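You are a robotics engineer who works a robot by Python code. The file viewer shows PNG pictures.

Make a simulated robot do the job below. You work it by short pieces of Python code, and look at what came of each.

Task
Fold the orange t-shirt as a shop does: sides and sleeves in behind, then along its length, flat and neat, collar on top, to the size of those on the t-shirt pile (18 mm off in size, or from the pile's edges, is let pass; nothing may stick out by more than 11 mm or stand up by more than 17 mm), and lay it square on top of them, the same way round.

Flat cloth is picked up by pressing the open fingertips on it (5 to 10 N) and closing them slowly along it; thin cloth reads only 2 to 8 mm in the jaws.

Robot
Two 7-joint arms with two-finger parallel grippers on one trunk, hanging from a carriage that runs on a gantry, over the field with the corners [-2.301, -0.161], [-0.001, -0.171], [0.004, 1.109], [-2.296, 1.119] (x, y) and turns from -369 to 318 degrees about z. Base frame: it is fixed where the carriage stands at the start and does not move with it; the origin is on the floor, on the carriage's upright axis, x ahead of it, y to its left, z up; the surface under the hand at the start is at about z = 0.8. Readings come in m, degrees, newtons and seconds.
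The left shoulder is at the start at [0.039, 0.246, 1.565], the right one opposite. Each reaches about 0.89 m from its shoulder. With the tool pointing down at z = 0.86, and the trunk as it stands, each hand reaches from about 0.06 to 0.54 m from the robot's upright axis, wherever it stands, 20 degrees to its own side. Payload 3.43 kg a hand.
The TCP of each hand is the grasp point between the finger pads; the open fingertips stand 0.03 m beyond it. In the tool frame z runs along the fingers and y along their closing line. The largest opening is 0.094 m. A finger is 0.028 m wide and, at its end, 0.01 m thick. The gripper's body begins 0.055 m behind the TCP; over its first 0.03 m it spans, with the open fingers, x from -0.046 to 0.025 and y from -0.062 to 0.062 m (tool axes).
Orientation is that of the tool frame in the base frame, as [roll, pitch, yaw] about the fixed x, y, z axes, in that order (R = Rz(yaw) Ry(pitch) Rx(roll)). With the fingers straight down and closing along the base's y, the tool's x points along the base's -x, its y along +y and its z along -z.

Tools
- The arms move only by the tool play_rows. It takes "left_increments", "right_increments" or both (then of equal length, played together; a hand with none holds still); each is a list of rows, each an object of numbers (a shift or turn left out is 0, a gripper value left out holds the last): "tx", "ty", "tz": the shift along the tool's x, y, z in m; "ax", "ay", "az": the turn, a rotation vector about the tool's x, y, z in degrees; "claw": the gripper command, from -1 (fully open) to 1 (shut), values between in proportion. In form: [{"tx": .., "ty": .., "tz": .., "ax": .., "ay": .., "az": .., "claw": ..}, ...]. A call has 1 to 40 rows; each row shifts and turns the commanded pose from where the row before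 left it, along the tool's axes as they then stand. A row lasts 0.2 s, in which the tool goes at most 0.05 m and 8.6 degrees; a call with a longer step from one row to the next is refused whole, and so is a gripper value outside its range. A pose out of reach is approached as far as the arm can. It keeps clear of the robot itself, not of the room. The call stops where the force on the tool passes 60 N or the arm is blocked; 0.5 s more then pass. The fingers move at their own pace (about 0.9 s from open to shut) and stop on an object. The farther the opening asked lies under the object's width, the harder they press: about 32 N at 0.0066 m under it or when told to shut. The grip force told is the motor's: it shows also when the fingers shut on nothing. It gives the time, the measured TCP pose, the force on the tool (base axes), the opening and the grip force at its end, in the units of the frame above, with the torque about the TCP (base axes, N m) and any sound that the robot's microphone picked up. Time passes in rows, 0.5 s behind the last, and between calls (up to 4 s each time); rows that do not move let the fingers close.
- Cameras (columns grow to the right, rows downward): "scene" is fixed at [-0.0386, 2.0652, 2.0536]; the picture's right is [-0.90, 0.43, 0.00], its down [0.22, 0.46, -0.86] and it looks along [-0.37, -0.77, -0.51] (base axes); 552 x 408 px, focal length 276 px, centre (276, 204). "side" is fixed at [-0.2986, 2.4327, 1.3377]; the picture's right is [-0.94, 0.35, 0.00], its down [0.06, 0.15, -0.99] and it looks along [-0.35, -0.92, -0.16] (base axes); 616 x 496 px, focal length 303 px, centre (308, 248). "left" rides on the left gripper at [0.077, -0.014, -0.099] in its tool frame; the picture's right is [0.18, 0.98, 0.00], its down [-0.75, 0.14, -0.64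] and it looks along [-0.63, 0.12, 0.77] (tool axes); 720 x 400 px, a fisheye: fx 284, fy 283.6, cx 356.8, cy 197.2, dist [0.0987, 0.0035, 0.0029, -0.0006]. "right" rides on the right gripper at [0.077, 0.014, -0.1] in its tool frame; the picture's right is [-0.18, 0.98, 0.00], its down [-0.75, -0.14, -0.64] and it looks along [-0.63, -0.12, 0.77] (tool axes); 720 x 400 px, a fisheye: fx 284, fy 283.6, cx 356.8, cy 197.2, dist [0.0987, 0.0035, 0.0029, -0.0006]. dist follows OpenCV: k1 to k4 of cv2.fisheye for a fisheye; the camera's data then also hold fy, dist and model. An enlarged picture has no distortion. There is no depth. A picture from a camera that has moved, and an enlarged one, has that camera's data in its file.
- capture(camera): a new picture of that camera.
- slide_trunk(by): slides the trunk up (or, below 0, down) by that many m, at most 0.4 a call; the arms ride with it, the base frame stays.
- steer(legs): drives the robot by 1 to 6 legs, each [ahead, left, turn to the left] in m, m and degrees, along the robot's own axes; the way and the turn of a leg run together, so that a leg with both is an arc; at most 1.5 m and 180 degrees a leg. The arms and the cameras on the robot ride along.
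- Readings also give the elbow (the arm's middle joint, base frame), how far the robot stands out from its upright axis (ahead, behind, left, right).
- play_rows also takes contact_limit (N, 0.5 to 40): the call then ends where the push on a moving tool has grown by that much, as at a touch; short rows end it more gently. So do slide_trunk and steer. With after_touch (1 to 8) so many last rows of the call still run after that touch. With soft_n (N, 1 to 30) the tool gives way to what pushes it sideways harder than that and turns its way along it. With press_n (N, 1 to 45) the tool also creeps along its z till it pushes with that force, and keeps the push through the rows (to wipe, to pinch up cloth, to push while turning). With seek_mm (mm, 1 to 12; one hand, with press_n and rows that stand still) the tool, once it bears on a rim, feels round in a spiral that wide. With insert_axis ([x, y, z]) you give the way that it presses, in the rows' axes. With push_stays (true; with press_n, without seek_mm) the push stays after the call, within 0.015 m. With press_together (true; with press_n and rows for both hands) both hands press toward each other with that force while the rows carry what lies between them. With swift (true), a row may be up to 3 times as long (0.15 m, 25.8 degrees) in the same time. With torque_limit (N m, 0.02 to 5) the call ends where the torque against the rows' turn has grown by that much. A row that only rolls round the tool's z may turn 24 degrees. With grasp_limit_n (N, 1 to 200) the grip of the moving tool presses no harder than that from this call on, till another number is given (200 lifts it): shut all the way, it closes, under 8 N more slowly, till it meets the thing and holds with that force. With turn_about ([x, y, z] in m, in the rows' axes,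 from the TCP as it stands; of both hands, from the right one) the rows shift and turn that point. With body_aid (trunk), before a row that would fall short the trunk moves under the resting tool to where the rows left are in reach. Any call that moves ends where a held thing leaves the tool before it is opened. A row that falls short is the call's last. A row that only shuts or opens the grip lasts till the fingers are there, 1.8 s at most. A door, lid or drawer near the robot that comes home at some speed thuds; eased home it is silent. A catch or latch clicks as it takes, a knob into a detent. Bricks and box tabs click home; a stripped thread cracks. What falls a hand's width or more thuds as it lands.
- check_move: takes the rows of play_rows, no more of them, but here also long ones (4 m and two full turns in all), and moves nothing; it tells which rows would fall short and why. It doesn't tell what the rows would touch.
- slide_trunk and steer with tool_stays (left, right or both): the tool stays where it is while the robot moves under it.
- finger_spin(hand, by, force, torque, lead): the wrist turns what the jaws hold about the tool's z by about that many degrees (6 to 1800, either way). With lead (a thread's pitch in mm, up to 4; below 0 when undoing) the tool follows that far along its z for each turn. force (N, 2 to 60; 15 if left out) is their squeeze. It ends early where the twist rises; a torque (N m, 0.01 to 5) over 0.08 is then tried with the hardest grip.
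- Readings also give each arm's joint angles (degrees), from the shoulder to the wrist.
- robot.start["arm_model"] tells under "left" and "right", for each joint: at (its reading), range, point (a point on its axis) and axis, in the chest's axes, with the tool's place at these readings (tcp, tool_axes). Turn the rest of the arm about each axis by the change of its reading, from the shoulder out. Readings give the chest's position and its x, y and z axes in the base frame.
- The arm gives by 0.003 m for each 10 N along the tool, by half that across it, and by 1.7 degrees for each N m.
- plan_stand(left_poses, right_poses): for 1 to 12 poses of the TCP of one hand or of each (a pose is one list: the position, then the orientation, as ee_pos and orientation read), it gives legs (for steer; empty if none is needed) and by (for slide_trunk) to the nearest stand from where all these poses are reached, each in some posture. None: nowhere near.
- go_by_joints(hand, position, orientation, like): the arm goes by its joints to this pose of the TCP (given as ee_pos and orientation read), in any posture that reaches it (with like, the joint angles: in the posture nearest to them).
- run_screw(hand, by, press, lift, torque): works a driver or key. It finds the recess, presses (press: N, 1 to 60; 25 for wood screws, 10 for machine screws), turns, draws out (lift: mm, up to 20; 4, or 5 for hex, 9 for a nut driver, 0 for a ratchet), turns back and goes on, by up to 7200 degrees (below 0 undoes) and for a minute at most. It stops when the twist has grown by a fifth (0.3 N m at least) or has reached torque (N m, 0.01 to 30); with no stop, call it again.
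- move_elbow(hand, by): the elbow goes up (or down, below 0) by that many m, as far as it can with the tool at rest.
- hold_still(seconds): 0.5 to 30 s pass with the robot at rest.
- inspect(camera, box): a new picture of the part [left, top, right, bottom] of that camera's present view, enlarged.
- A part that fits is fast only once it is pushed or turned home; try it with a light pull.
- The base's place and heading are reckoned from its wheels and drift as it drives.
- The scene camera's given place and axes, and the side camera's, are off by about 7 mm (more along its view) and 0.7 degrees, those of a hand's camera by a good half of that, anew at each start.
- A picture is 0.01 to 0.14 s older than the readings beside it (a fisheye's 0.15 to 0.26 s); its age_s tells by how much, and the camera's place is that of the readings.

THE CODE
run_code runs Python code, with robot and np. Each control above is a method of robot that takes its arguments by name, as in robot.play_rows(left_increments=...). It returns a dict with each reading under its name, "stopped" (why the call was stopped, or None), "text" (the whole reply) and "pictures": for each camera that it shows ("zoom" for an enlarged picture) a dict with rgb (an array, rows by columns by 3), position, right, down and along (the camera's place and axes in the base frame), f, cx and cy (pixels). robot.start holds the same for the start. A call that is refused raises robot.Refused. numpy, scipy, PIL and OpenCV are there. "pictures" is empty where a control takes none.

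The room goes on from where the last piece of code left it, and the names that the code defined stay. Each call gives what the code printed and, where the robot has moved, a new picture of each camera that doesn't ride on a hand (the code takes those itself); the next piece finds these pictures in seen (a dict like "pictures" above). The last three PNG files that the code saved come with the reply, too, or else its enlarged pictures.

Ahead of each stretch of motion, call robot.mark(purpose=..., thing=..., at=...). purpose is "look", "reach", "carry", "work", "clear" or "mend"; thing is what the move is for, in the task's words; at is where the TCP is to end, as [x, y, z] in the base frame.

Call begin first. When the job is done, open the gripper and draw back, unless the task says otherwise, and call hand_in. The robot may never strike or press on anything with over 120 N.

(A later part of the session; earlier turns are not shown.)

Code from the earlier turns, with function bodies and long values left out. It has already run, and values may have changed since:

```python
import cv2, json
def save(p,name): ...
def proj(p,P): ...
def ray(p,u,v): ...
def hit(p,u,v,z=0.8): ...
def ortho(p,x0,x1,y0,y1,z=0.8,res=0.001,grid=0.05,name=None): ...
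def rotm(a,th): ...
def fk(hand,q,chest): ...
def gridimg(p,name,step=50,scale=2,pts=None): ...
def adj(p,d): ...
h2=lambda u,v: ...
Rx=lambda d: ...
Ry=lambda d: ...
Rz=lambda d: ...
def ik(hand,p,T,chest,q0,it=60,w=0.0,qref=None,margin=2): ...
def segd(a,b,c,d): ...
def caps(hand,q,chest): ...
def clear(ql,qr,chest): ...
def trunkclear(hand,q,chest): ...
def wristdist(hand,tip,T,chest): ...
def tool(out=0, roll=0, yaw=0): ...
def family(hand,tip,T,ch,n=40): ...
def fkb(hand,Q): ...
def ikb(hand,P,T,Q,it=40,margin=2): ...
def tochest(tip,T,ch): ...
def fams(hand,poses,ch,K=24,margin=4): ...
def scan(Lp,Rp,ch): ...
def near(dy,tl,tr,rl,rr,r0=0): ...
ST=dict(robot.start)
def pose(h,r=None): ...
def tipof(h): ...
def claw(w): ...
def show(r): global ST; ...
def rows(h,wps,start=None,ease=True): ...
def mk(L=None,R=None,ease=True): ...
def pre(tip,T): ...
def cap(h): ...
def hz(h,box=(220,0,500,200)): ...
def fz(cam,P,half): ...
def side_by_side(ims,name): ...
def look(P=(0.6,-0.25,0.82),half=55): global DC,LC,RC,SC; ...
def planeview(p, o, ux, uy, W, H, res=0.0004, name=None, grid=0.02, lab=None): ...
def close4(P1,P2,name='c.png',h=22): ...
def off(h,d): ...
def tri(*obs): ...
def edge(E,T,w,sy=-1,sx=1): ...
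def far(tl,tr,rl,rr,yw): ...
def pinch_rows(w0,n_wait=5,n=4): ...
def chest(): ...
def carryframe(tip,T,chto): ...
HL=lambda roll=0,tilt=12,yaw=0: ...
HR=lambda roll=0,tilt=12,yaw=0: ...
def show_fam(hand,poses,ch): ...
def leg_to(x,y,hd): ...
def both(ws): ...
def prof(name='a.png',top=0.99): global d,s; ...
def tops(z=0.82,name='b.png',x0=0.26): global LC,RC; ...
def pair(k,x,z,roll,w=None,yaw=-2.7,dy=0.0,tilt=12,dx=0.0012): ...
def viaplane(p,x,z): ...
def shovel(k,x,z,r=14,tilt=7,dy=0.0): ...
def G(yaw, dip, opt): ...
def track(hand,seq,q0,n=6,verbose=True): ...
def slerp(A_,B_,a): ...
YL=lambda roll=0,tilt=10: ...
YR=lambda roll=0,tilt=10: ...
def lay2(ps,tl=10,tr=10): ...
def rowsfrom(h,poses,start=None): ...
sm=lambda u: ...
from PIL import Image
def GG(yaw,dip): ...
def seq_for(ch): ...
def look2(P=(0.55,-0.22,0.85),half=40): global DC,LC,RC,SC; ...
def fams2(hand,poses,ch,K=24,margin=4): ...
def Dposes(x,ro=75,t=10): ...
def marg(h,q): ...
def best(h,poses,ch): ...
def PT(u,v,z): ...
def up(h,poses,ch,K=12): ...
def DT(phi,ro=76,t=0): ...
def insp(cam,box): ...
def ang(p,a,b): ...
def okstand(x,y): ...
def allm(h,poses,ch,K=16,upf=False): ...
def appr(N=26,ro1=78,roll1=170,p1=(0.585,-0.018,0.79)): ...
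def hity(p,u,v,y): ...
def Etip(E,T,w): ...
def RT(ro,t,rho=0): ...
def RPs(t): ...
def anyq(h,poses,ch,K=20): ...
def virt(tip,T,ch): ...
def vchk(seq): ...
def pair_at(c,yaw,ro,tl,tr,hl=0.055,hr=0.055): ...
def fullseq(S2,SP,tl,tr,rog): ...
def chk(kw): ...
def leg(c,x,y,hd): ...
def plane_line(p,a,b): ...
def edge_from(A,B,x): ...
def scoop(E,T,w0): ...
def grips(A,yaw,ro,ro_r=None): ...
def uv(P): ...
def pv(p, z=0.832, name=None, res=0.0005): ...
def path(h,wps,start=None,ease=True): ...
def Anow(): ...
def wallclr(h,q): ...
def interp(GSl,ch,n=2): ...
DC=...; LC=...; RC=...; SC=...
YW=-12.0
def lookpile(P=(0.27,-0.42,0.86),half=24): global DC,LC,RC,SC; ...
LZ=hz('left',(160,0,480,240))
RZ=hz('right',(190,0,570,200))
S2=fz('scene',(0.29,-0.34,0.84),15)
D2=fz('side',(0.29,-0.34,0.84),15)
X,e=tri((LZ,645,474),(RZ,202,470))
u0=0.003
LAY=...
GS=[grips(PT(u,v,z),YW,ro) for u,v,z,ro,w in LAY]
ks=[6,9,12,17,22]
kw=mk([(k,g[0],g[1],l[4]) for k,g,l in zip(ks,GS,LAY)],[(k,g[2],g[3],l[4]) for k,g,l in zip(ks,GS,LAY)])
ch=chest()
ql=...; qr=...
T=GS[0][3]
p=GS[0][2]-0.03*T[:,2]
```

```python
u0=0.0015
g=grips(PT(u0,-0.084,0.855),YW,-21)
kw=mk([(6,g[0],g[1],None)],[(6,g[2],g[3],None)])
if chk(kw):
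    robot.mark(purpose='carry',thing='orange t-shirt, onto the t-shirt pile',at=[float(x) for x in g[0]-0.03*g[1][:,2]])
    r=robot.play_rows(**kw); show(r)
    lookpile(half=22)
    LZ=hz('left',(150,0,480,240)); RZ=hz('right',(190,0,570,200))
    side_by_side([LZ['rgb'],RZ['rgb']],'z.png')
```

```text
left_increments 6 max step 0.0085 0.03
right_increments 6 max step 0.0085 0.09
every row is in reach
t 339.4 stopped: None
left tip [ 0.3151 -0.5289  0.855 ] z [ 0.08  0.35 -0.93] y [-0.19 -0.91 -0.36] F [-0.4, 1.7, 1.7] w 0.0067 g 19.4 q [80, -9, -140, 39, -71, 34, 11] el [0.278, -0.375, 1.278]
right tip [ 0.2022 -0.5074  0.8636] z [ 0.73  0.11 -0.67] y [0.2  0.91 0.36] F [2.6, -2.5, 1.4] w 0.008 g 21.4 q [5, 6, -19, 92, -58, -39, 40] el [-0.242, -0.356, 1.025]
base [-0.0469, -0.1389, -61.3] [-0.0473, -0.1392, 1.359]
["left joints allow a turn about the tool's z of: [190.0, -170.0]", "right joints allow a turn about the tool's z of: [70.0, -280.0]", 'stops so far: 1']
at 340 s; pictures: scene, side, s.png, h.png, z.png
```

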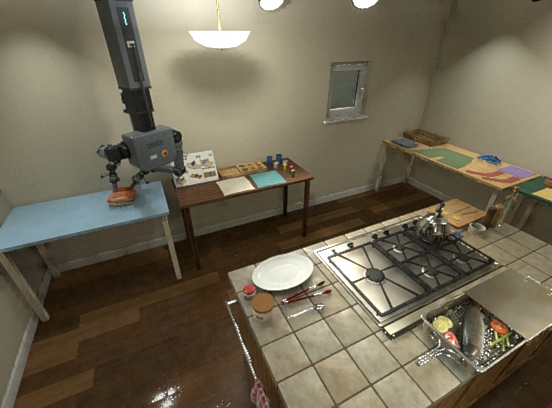

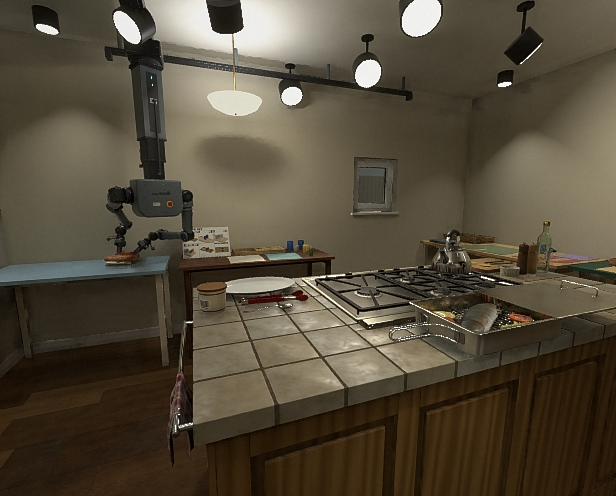

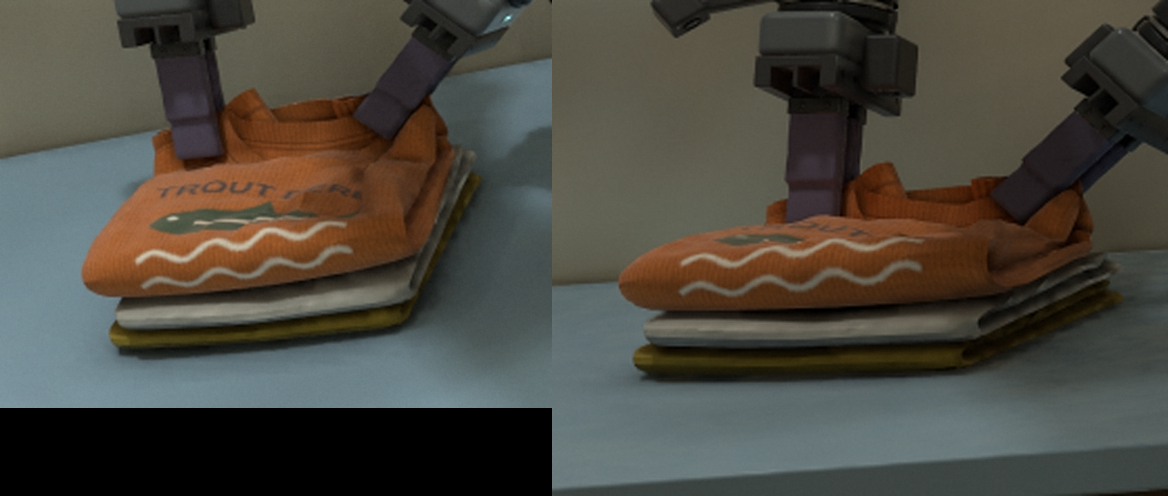

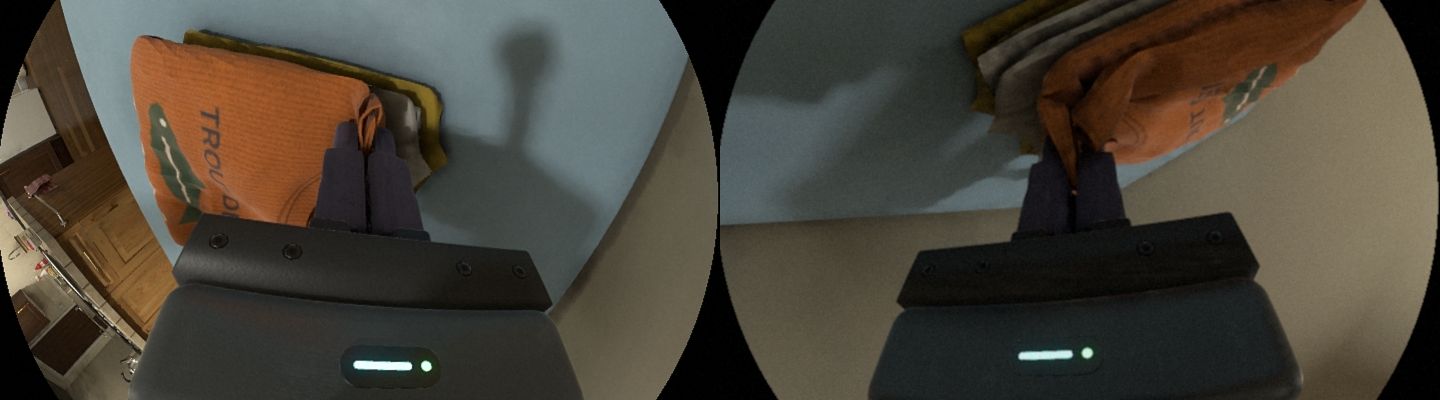

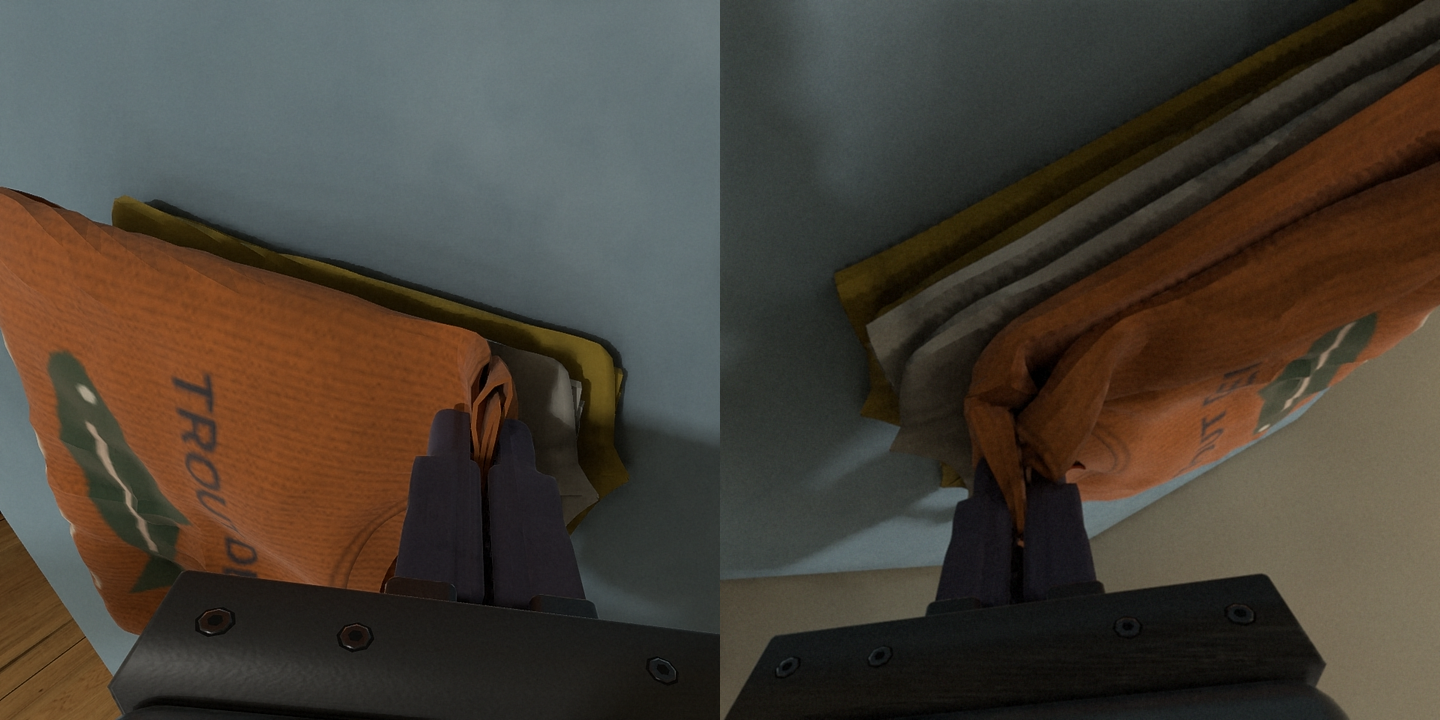

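```python
for nm,s,d in [('wave1 +x',(137,262),(683-552,265)),('wave1 -x',(345,225),(922-552,238)),('wave2 -x',(351,251),(920-552,268)),('wave2 +x',(142,286),(682-552,294))]:
    X,e=tri((SC,*s),(DC,*d)); print(nm,X,uv(X),e)
X,e=tri((LZ,87,394),(RZ,1263-720,429)); print('eye hands',X,uv(X),e)
X,e=tri((LZ,87,394),(SC,173,218)); print('eye L+scene',X,uv(X),e)
```

```text
wave1 +x [ 0.3536 -0.357   0.8659] [0.0703 0.0924] [[0.4, -0.4], [-0.8, 0.2]]
wave1 -x [ 0.2224 -0.3238  0.8795] [-0.065   0.0964] [[1.0, -0.8], [-1.7, 0.4]]
wave2 -x [ 0.2233 -0.3172  0.8625] [-0.0656  0.1031] [[0.6, -0.5], [-1.1, 0.2]]
wave2 +x [ 0.3552 -0.3545  0.8487] [0.0713 0.0952] [[0.6, -0.5], [-1.0, 0.2]]
eye hands [ 0.3294 -0.398   0.8749] [0.0555 0.0471] [[-2.7, 0.7], [-1.4, -0.7]]
eye L+scene [ 0.3293 -0.3976  0.8737] [0.0553 0.0475] [[-0.0, -0.2], [2.3, -1.1]]
at 340 s; pictures: none, as the robot has not moved
```

```python
LAY=[(u0,-0.078,0.860,-21,None),(u0,-0.078,0.861,-21,0.028),(u0,-0.096,0.875,-17,0.028),(u0,-0.128,0.884,-9,0.028),(u0,-0.135,0.94,-4,0.028)]
GS=[grips(PT(u,v,z),YW,ro) for u,v,z,ro,w in LAY]; ks=[2,7,10,14,19]
kw=mk([(k,g[0],g[1],l[4]) for k,g,l in zip(ks,GS,LAY)],[(k,g[2],g[3],l[4]) for k,g,l in zip(ks,GS,LAY)])
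if chk(kw):
    robot.mark(purpose='clear',thing='orange t-shirt on the t-shirt pile',at=[float(x) for x in GS[-1][0]-0.03*GS[-1][1][:,2]])
    r=robot.play_rows(**kw); show(r)
    robot.hold_still(seconds=0.5)
    lookpile(half=22)
    LZ=hz('left',(150,0,480,240)); RZ=hz('right',(250,0,630,200))
    side_by_side([LZ['rgb'],RZ['rgb']],'z.png')
```

```text
left_increments 19 max step 0.0146 2.23
right_increments 19 max step 0.0146 2.23
every row is in reach
t 345.8 stopped: None
left tip [ 0.3045 -0.5781  0.9403] z [ 0.01  0.07 -1.  ] y [-0.21 -0.98 -0.07] F [0.3, 0.6, -0.1] w 0.0276 g 0.1 q [92, 8, -120, 67, -67, 14, 20] el [0.37, -0.344, 1.355]
right tip [ 0.1917 -0.5565  0.9502] z [ 0.69 -0.09 -0.72] y [0.2  0.98 0.07] F [3.8, -2.0, -1.0] w 0.0281 g 0.0 q [10, 9, -19, 106, -62, -52, 43] el [-0.242, -0.386, 1.033]
base [-0.0469, -0.1389, -61.3] [-0.0472, -0.1393, 1.3601]
["left joints allow a turn about the tool's z of: [210.0, -160.0]", "right joints allow a turn about the tool's z of: [70.0, -280.0]", 'stops so far: 1']
at 346 s; pictures: scene, side, s.png, h.png, z.png
```

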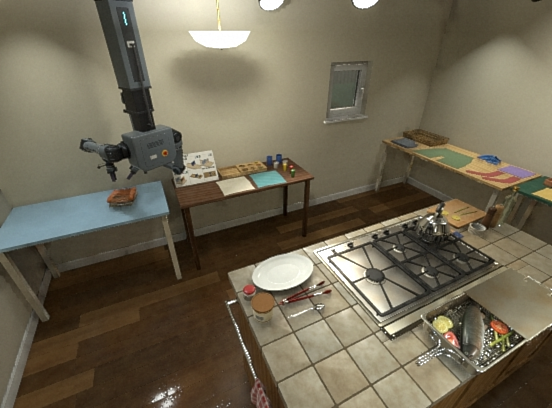

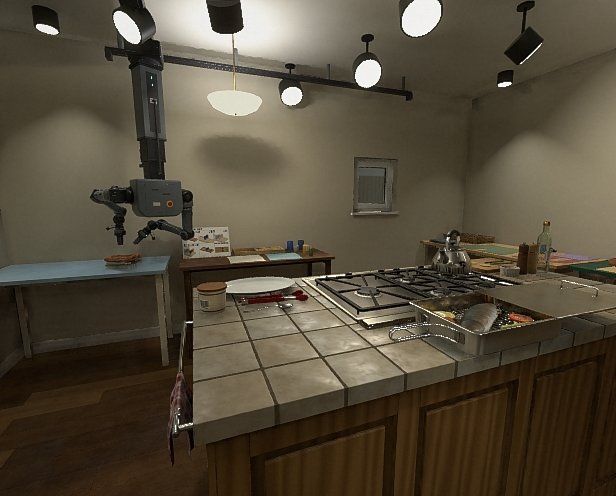

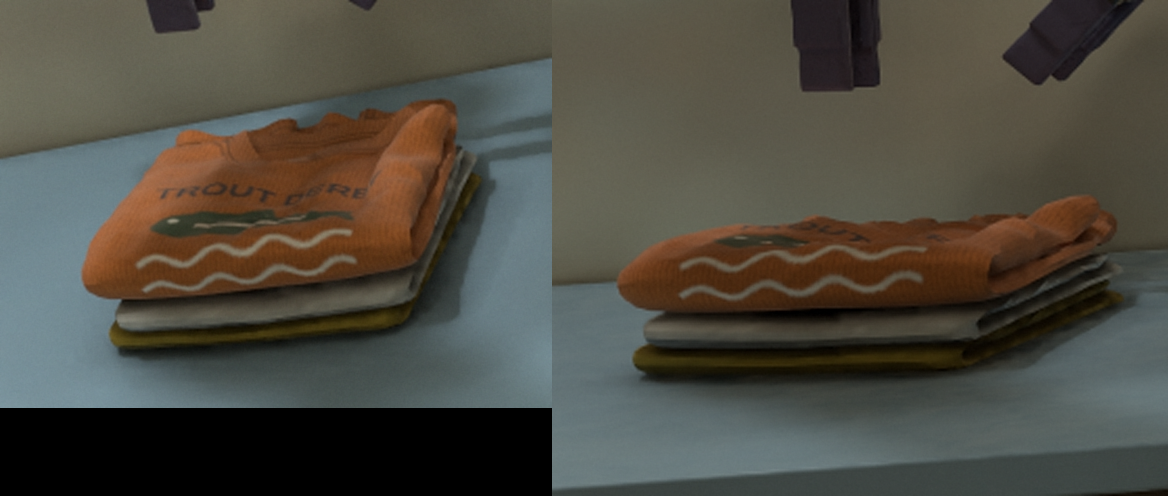

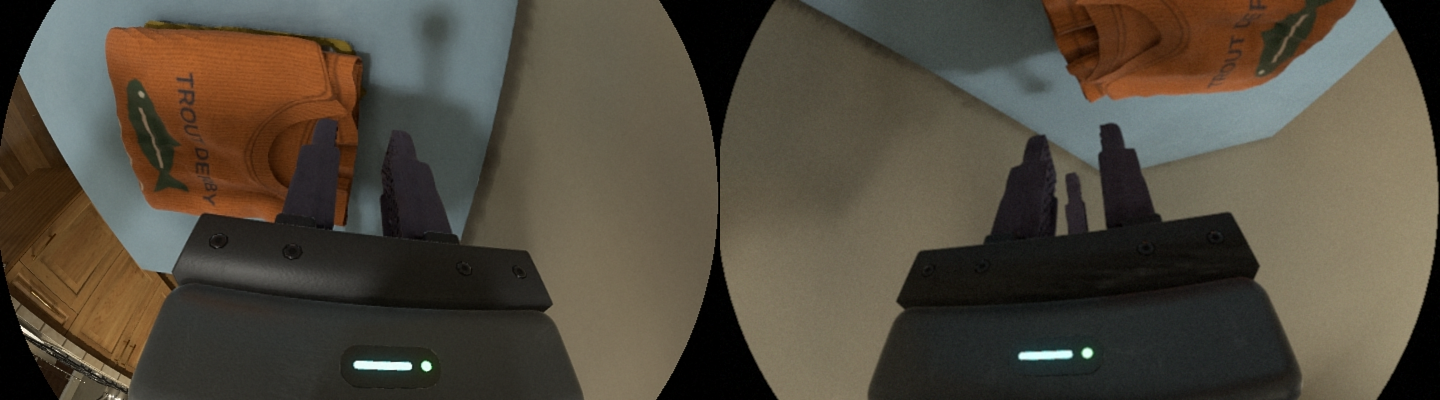

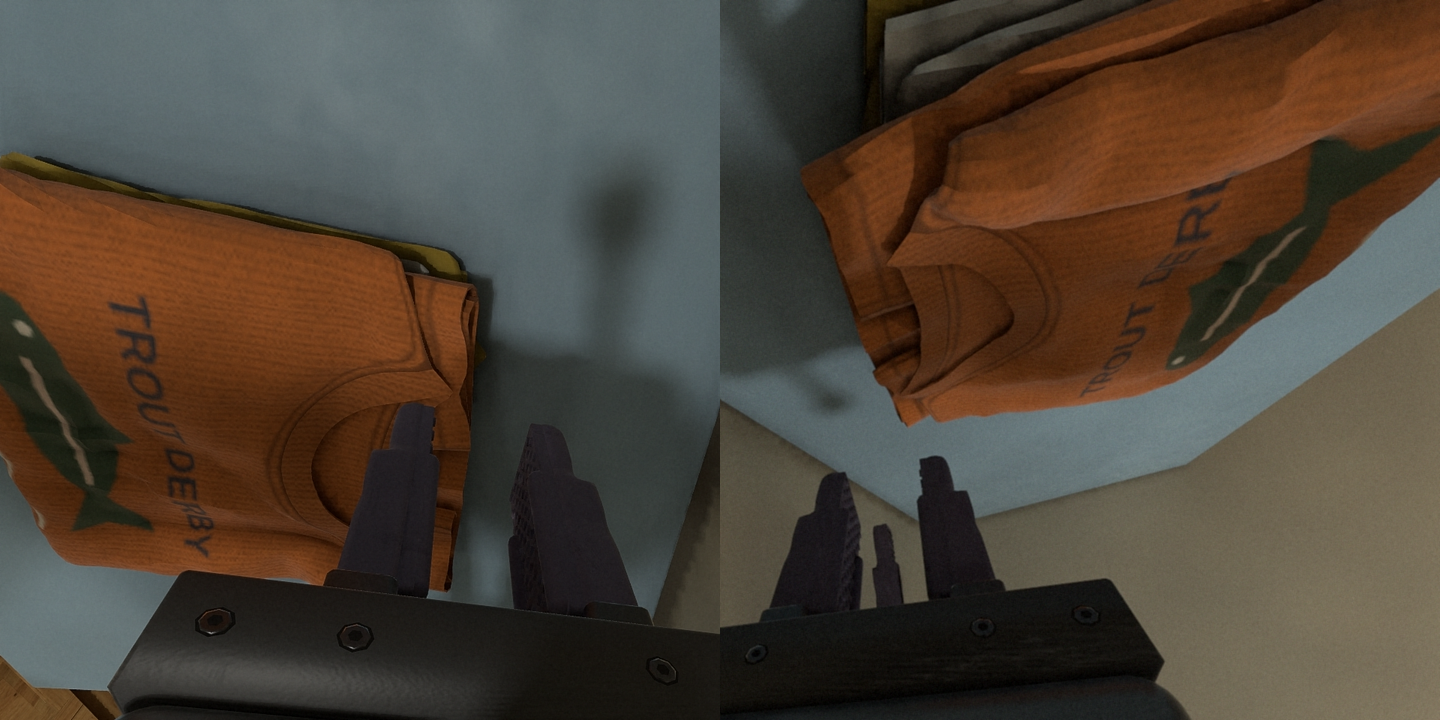

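```python
print('L cam',uv(LZ['position']),LZ['position'][2],'R cam',uv(RZ['position']),RZ['position'][2])
def T3(nm,*o):
    X,e=tri(*o); print(nm,'uv',uv(X),'z',X[2],e); return X
T3('eye',(LZ,22,328),(RZ,1179-720,360))
T3('neck +x',(LZ,451,390),(RZ,903-720,393))
T3('hem +x corner',(LZ,477,287),(RZ,910-720,426))
T3('collar V outer',(LZ,266,465),(RZ,1061-720,300))
T3('collar inner',(LZ,312,468),(RZ,1015-720,322))
T3('hem -x corner',(LZ,448,589),(RZ,803-720,168))
T3('fish fin',(LZ,130,441),(RZ,1189-720,292))
T3('tail top',(LZ,151,529),(RZ,1313-720,142))
T3('T top',(LZ,148,298),(RZ,1080-720,390))
for nm,s,d in [('wave1 +x',(138,267),(682-552,269)),('wave1 -x',(351,232),(925-552,249)),('wave2 -x',(355,260),(920-552,278)),('wave2 +x',(143,291),(682-552,296)),('shoulder top',(436,104),(1088-552,196))]:
    T3(nm,(SC,*s),(DC,*d))
Image.fromarray(pv(LC,0.856)).save('p.png')
S2=fz('scene',(0.21,-0.47,0.85),13); D2=fz('side',(0.21,-0.47,0.85),13)
side_by_side([S2['rgb'],D2['rgb']],'s.png')
```

```text
L cam [ 0.148  -0.1286] 1.0704 R cam [-0.1905 -0.1281] 0.9916
eye uv [0.0537 0.0504] z 0.878 [[-1.9, 0.3], [-1.3, -0.4]]
neck +x uv [ 0.0561 -0.1215] z 0.8527 [[-2.7, -0.5], [-2.1, 0.5]]
hem +x corner uv [ 0.1014 -0.1226] z 0.8557 [[-8.2, -1.7], [-4.6, 1.1]]
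collar V outer uv [-0.0025 -0.0352] z 0.8582 [[-1.4, 0.2], [-1.7, -0.1]]
collar inner uv [ 0.0023 -0.0587] z 0.8598 [[-3.1, 0.2], [-3.4, -0.0]]
hem -x corner uv [-0.0812 -0.1424] z 0.8437 [[-1.9, -0.5], [-4.1, 1.7]]
fish fin uv [0.0024 0.0266] z 0.8683 [[-2.1, 0.5], [-2.3, -0.5]]
tail top uv [-0.0575  0.031 ] z 0.8647 [[-1.1, 0.4], [-2.3, -0.3]]
T top uv [ 0.0746 -0.0007] z 0.8724 [[-1.2, 0.1], [-0.8, -0.2]]
wave1 +x uv [0.069  0.0966] z 0.8642 [[0.4, -0.5], [-0.8, 0.2]]
wave1 -x uv [-0.0662  0.095 ] z 0.8727 [[0.2, -0.3], [-0.4, 0.1]]
wave2 -x uv [-0.0672  0.1072] z 0.8573 [[0.1, -0.3], [-0.3, 0.0]]
wave2 +x uv [0.0685 0.1022] z 0.8487 [[1.2, -0.8], [-1.9, 0.5]]
shoulder top uv [-0.0845 -0.0977] z 0.8699 [[1.0, -0.7], [-1.7, 0.4]]
at 346 s; pictures: p.png, s.png
```

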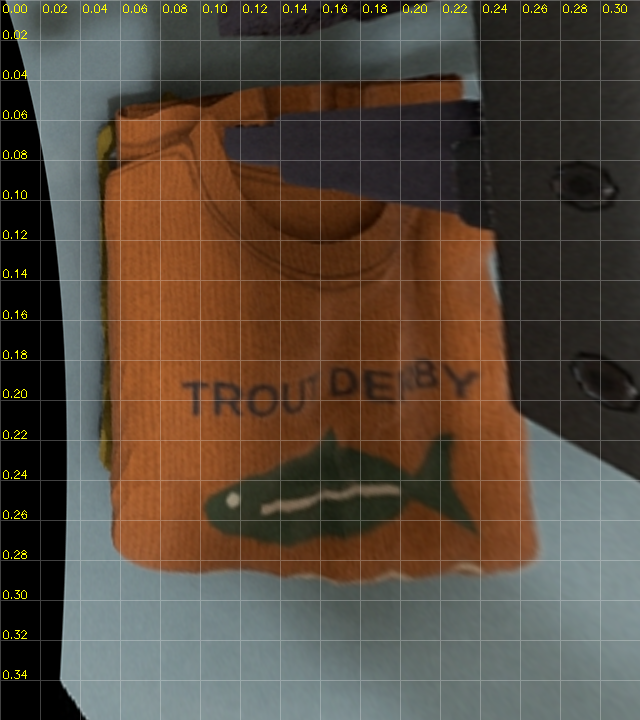

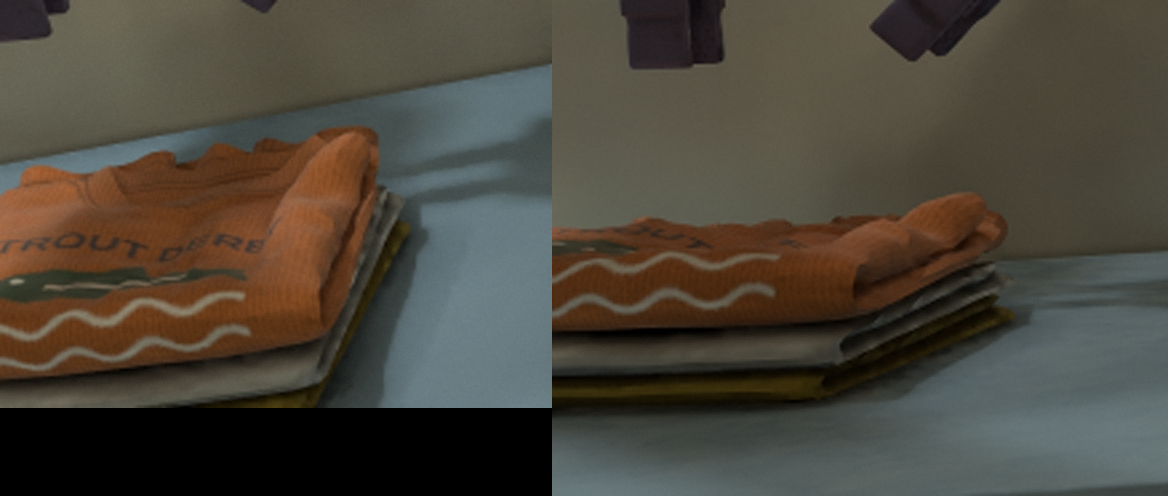

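```python
TP=Rz(YW-90)@YL(0,0); print(TP.round(2))
tR=PT(-0.135,-0.075,0.975); TR_=Rz(YW)@YR(0,40)
kw=mk([(8,PT(0.03,-0.09,0.925),Rz(YW-52)@YL(-1,0),0.094),(15,PT(0.003,-0.055,0.872),TP,0.094)],[(9,tR,TR_,0.028),(15,tR,TR_,0.028)])
print(chk(kw))
ch=chest(); ql=np.array(ST['left_joint angles']); qr=np.array(ST['right_joint angles'])
for (a,b),(c_,d) in [((PT(0.03,-0.09,0.925),Rz(YW-52)@YL(-1,0)),(tR,TR_)),((PT(0.003,-0.055,0.872),TP),(tR,TR_)),((PT(0.003,-0.085,0.846),TP),(tR,TR_))]:
    e1,ql=track('left',[(a,b,ch)],ql,verbose=False); e2,qr=track('right',[(c_,d,ch)],qr,verbose=False)
    print('  ',round(e1,4),round(e2,4),ql.round(),qr.round(),'wall',round(wallclr('left',ql),3),round(wallclr('right',qr),3),'arms',round(clear(ql,qr,ch),3),'elR',fk('right',qr,ch)[2][3].round(3))
for nm,p,(a,b),z in [('neck -x',RZ,(168,264),0.853),('shoulder -x',RZ,(238,133),0.86),('shoulder +x',LZ,(400,255),0.858),('hem -x corner',RZ,(83,168),0.848)]:
    P=hit(p,a,b,z); print(nm,uv(P))
```

```text
[[-0.21 -0.98  0.  ]
 [-0.98  0.21  0.  ]
 [ 0.    0.   -1.  ]]
left_increments 15 max step 0.0122 7.92
right_increments 15 max step 0.0172 0.85
every row is in reach
True
   0.0 0.0001 [  96.   14. -125.   88.  -57.    6.  -18.] [  2.  19. -24. 128. -73. -59.  63.] wall 0.089 0.167 arms 0.083 elR [-0.309 -0.373  1.036]
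   0.0 0.0003 [  91.   15. -129.   93.  -51.   -1.  -53.] [  6.  24. -30. 129. -68. -57.  67.] wall 0.123 0.166 arms 0.049 elR [-0.326 -0.404  1.049]
   0.0001 0.0002 [  84.   12. -124.   82.  -54.   -1.  -59.] [  8.  28. -34. 129. -66. -56.  69.] wall 0.094 0.166 arms 0.051 elR [-0.334 -0.423  1.059]
neck -x [-0.0458 -0.118 ]
shoulder -x [-0.0895 -0.0927]
shoulder +x [ 0.1068 -0.0947]
hem -x corner [-0.0844 -0.1406]
at 346 s; pictures: scene, side
```

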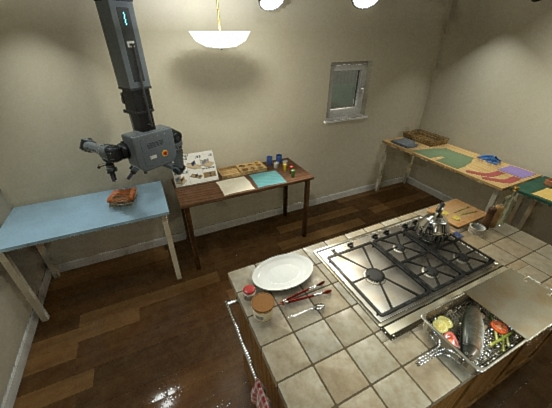

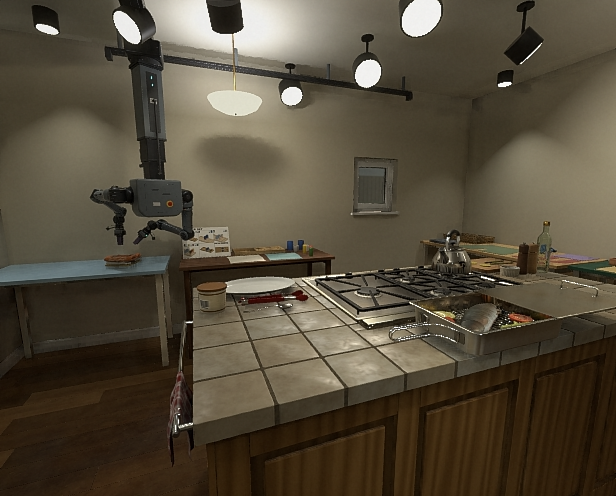

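```python
tR=PT(-0.128,-0.085,0.985)
kw=mk([(8,PT(0.03,-0.09,0.925),Rz(YW-52)@YL(-1,0),0.094),(15,PT(0.003,-0.055,0.872),TP,0.094)],[(10,tR,TR_,0.028),(15,tR,TR_,0.028)])
if chk(kw):
    robot.mark(purpose='reach',thing="orange t-shirt's upper half, to slide it over the hem that peeks out",at=[float(x) for x in PT(0.003,-0.055,0.902)])
    r=robot.play_rows(**kw); show(r)
    lookpile(half=22)
    Image.fromarray(pv(LC,0.852)).save('p.png')
```

```text
left_increments 15 max step 0.0122 7.92
right_increments 15 max step 0.0145 0.77
every row is in reach
t 349.9 stopped: None
left tip [ 0.2563 -0.4865  0.8718] z [ 0.  0. -1.] y [-0.98  0.21 -0.  ] F [0.6, -0.8, 0.1] w 0.0936 g 0.1 q [89, 16, -125, 92, -55, -2, -55] el [0.409, -0.315, 1.336]
right tip [ 0.1223 -0.4873  0.9847] z [ 0.63 -0.14 -0.76] y [ 0.21  0.98 -0.  ] F [2.1, -2.8, 1.3] w 0.0281 g 0.1 q [9, 23, -30, 128, -73, -57, 71] el [-0.313, -0.417, 1.051]
base [-0.0469, -0.1389, -61.3] [-0.0471, -0.1393, 1.36]
["left joints allow a turn about the tool's z of: [130.0, -240.0]", "right joints allow a turn about the tool's z of: [100.0, -260.0]", 'stops so far: 1']
at 350 s; pictures: scene, side, s.png, h.png, p.png
```

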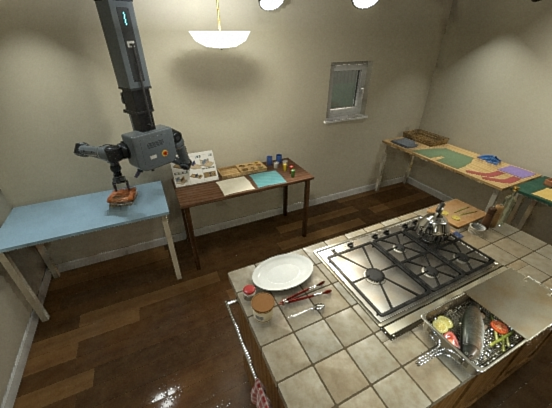

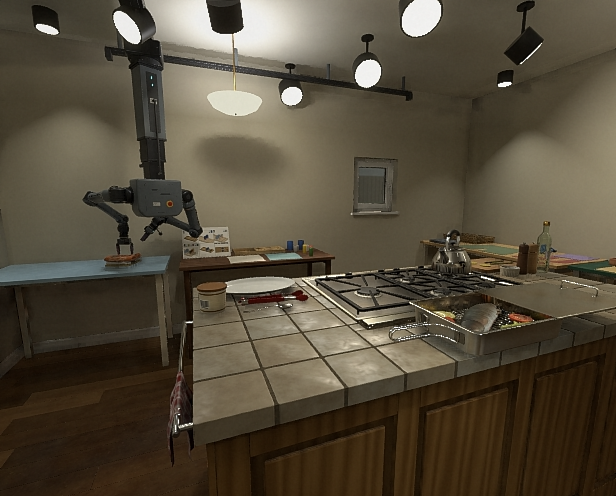

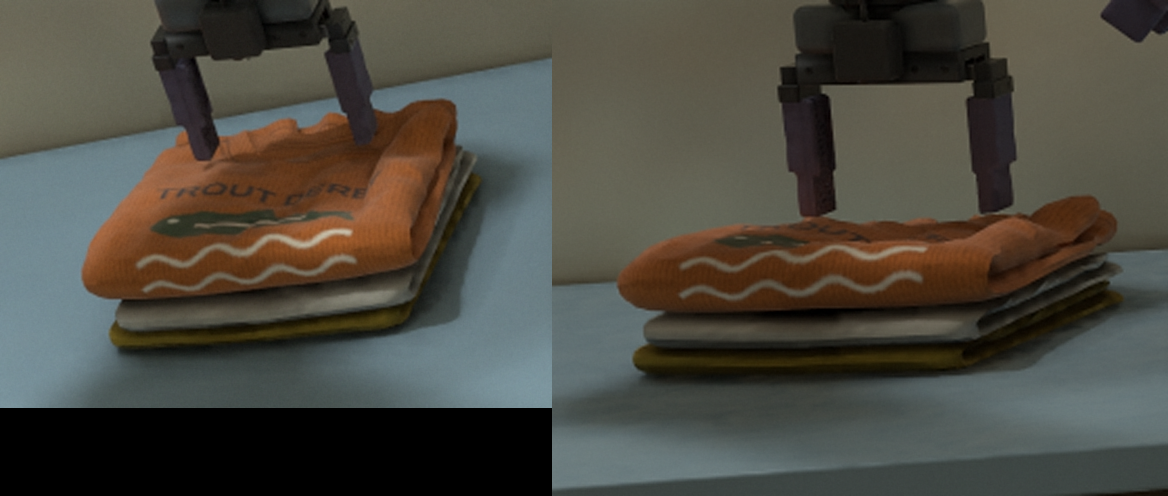

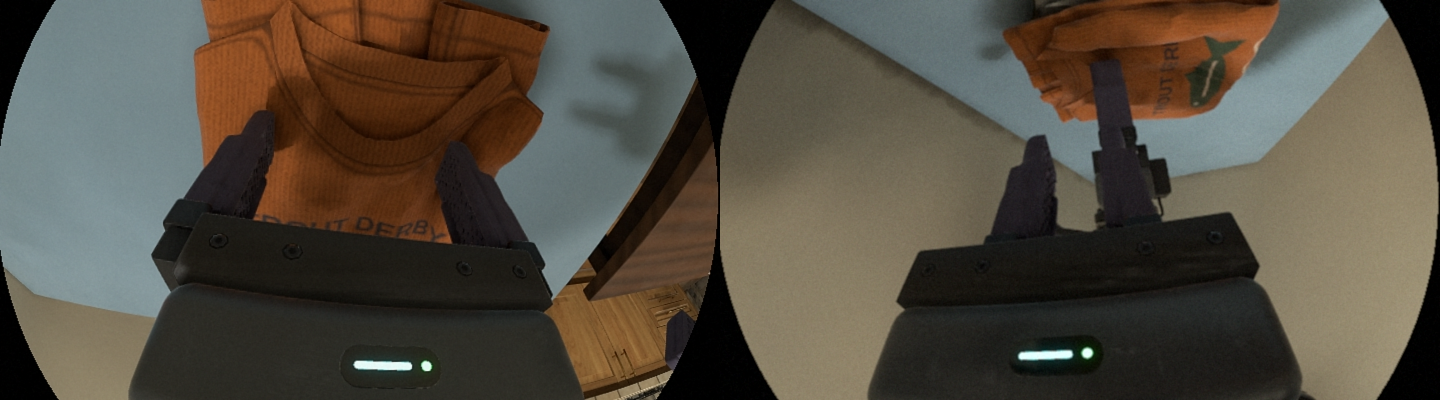

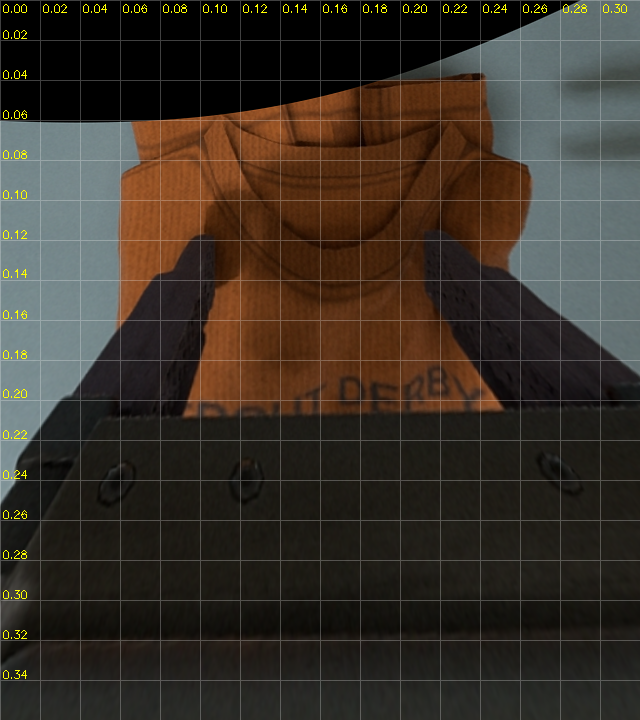

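```python
B0=dict(L=LC,R=RC,S=SC,D=DC)
robot.mark(purpose='work',thing="orange t-shirt's upper half, slid over the hem",at=[float(x) for x in PT(0.003,-0.083,0.878)])
R_=[{'tz':0.006},{'tz':0.005}]+[{'tz':0.0}]*5+[{'tx':0.0035}]*4
r=robot.play_rows(left_increments=R_,press_n=4); show(r)
lookpile(half=22)
side_by_side([pv(B0['L'],0.850)[:400],pv(LC,0.850)[:400]],'p.png')
```

```text
t 352.4 stopped: None
left tip [ 0.2534 -0.4994  0.8468] z [ 0.    0.01 -1.  ] y [-0.98  0.21 -0.  ] F [0.9, 2.1, 0.8] w 0.0936 g 0.1 q [86, 13, -126, 86, -53, -2, -57] el [0.395, -0.324, 1.317]
right tip [ 0.1223 -0.4871  0.9846] z [ 0.63 -0.14 -0.76] y [ 0.21  0.98 -0.  ] F [2.0, -2.9, 1.2] w 0.0281 g 0.2 q [9, 23, -30, 128, -73, -57, 71] el [-0.313, -0.417, 1.051]
base [-0.0469, -0.1389, -61.3] [-0.0471, -0.1392, 1.36]
["left joints allow a turn about the tool's z of: [120.0, -250.0]", 'stops so far: 1']
at 353 s; pictures: scene, side, s.png, h.png, p.png
```

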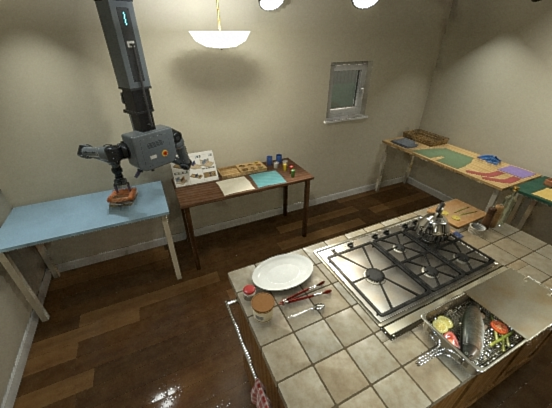

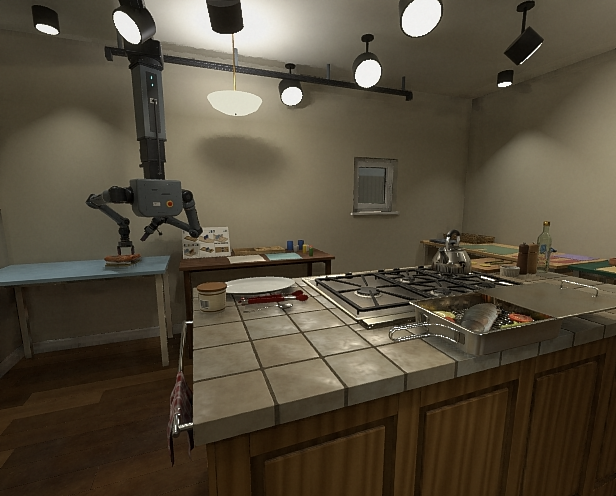

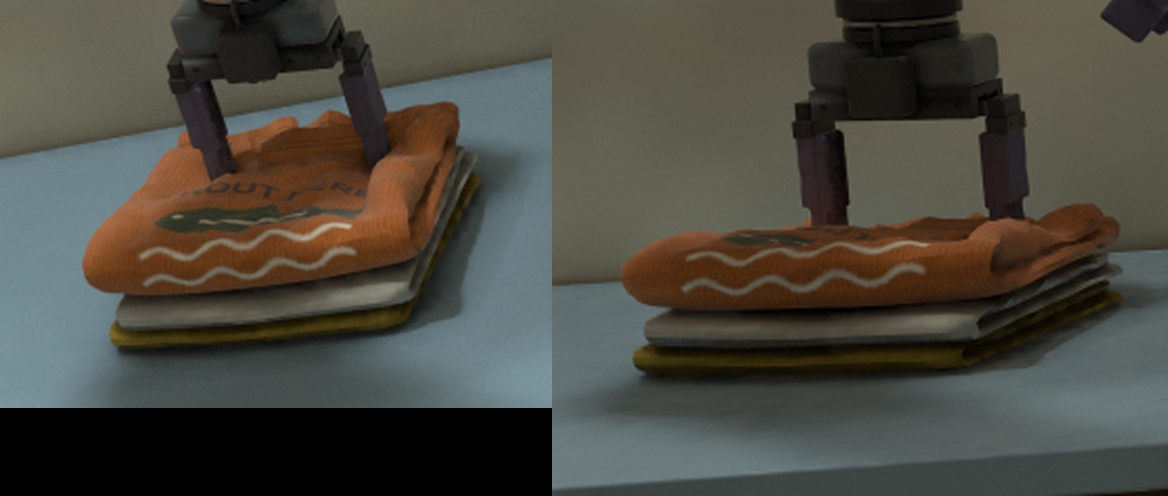

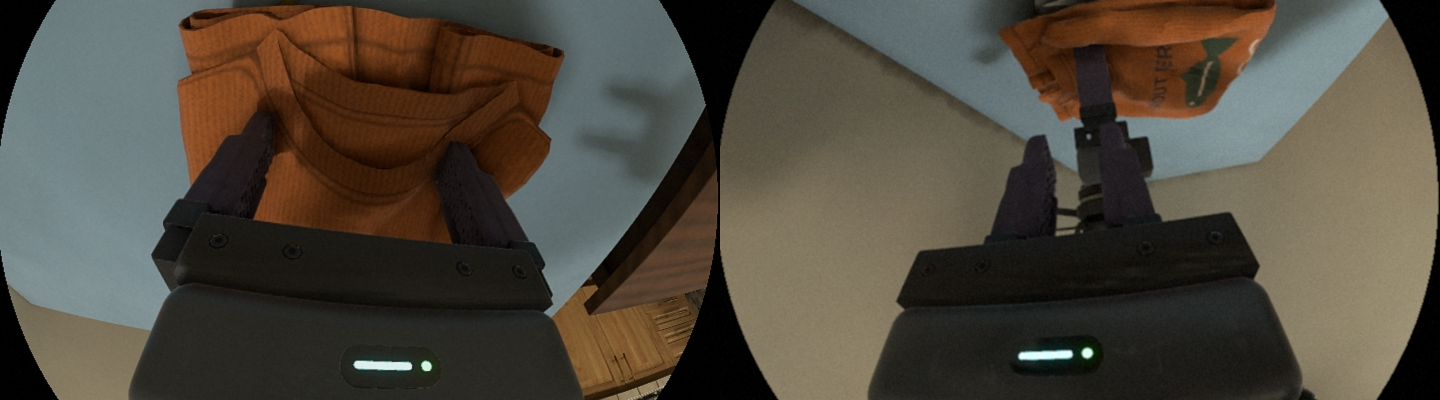

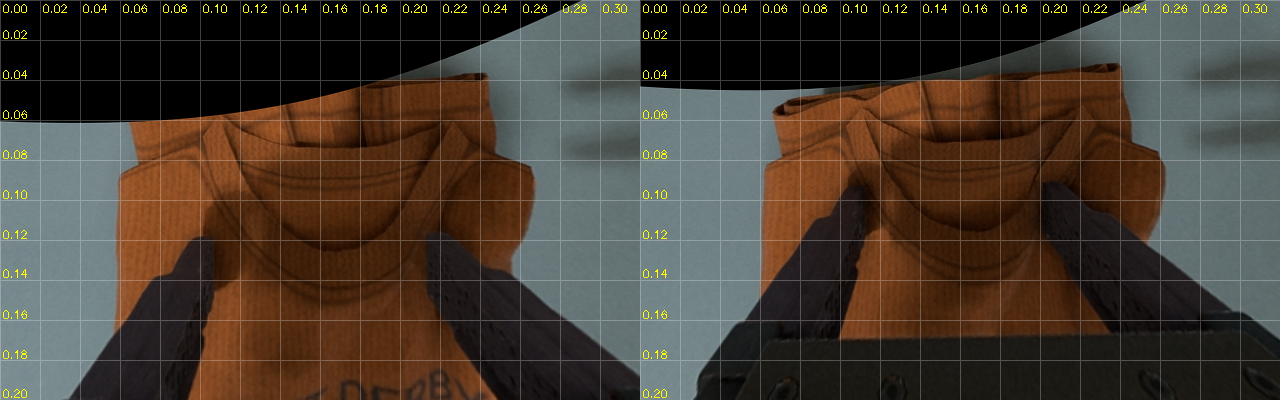

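```python
def crop(p,box,s=4):
    im=p['rgb'][box[1]:box[3],box[0]:box[2]]; return cv2.resize(np.ascontiguousarray(im),None,fx=s,fy=s,interpolation=cv2.INTER_CUBIC)
bx=(260,0,580,130)
im=np.vstack([crop(B0['R'],bx),crop(RC,bx)])
for x in range(0,im.shape[1],80): cv2.line(im,(x,0),(x,im.shape[0]),(255,255,255),1)
Image.fromarray(im).save('c.png')
r=robot.hold_still(seconds=0.5); print(r['text'])
print(uv(RC['position']),RC['position'][2])
```

```text
time: 357.6
left_ee_pos: [0.2531, -0.5001, 0.877]
left_orientation: [-179.9, 0.4, -102.0]
left_force: [0.5, 1.3, 0.8]
left_mean force: [0.37, 1.25, 0.77]
left_wrist_torque: [-0.11, -0.03, 0.03]
left_gripper_width: 0.0936
left_grip_force: 0.1
left_joint angles: [85.7, 13.3, -125.9, 85.8, -53.3, -1.5, -57.2]
left_elbow: [0.394, -0.324, 1.317]
right_ee_pos: [0.1034, -0.4829, 1.0075]
right_orientation: [-179.8, 40.1, 167.8]
right_force: [1.7, -2.7, 1.3]
right_mean force: [1.96, -2.71, 1.31]
right_wrist_torque: [0.39, 0.27, 0.48]
right_gripper_width: 0.0281
right_grip_force: 0.1
right_joint angles: [9.1, 23.4, -29.6, 127.8, -72.9, -56.7, 71.3]
right_elbow: [-0.313, -0.417, 1.051]
trunk travel left (down, up): [-0.512, 0.269]
robot x, y, heading: [-0.0469, -0.1389, -61.3]
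stands out: [0.56, 0.09, 0.38, 0.44]
chest position: [-0.0471, -0.1392, 1.36]
chest axes: [[0.477, -0.8789, 0.0], [0.8789, 0.477, 0.0001], [0.0, -0.0001, 1.0]]
stops so far: 1
[-0.2705 -0.0709] 1.0341
at 358 s; pictures: scene, side, c.png
```

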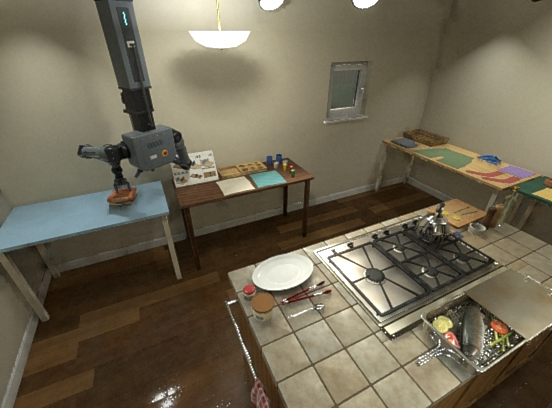

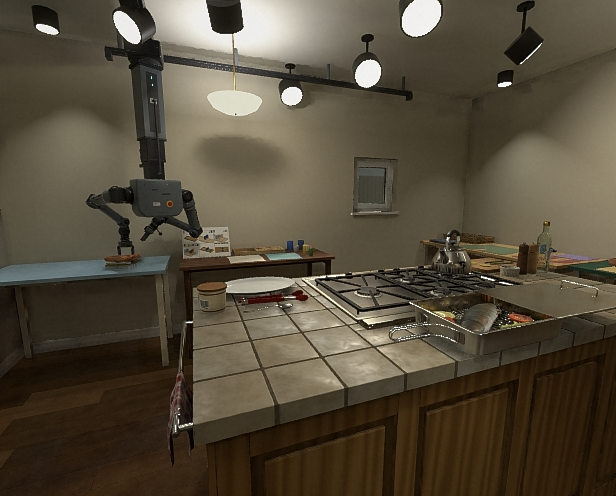

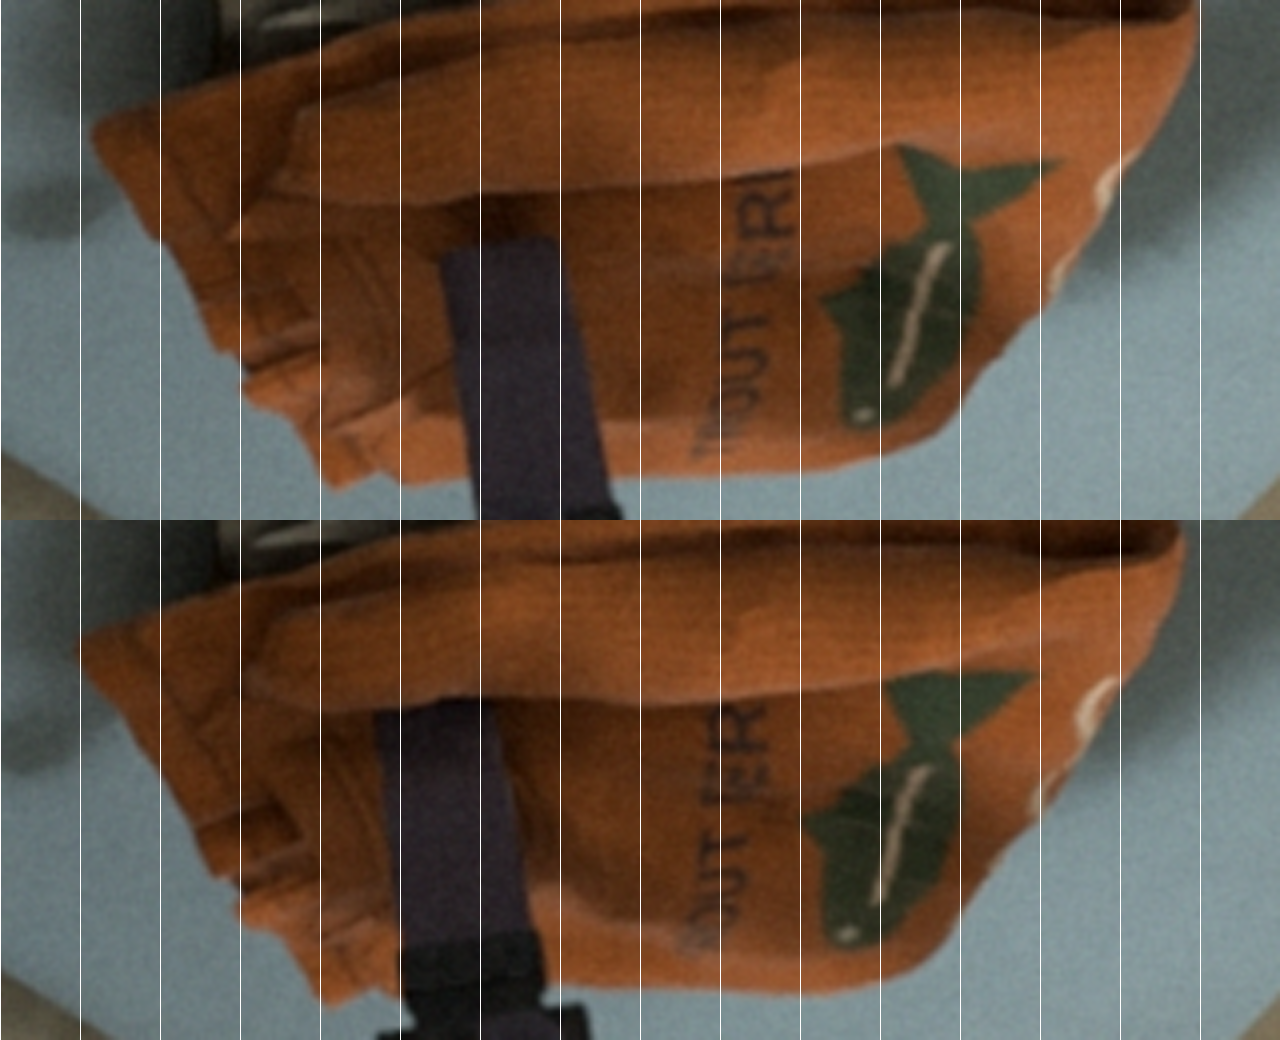

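```python
B1=dict(L=LC,R=RC,S=SC,D=DC)
robot.mark(purpose='work',thing="orange t-shirt, slid to bring its hem in onto the pile",at=[float(x) for x in PT(0.003,-0.041,0.875)])
R_=[{'tz':0.0}]*4+[{'tx':-0.0035}]*4
r=robot.play_rows(left_increments=R_,press_n=7); show(r)
lookpile(half=22)
def cmp(a,b,bx=(260,0,580,130)):
    im=np.vstack([crop(a,bx),crop(b,bx)])
    for x in range(0,im.shape[1],80): cv2.line(im,(x,0),(x,im.shape[0]),(255,255,255),1)
    Image.fromarray(im).save('c.png')
cmp(B1['R'],RC)
```

```text
t 359.9 stopped: None
left tip [ 0.2558 -0.4874  0.8393] z [-0.  0. -1.] y [-0.98  0.21  0.  ] F [-1.1, -0.9, 1.7] w 0.0936 g 0.1 q [85, 15, -126, 88, -52, -4, -57] el [0.402, -0.317, 1.313]
right tip [ 0.1222 -0.4877  0.9847] z [ 0.63 -0.14 -0.76] y [ 0.21  0.98 -0.  ] F [3.9, -3.5, 0.1] w 0.0281 g 0.2 q [9, 23, -30, 128, -73, -57, 71] el [-0.313, -0.417, 1.051]
base [-0.0469, -0.1389, -61.3] [-0.0471, -0.1397, 1.36]
["left joints allow a turn about the tool's z of: [120.0, -250.0]", 'stops so far: 1']
at 360 s; pictures: scene, side, s.png, h.png, c.png
```

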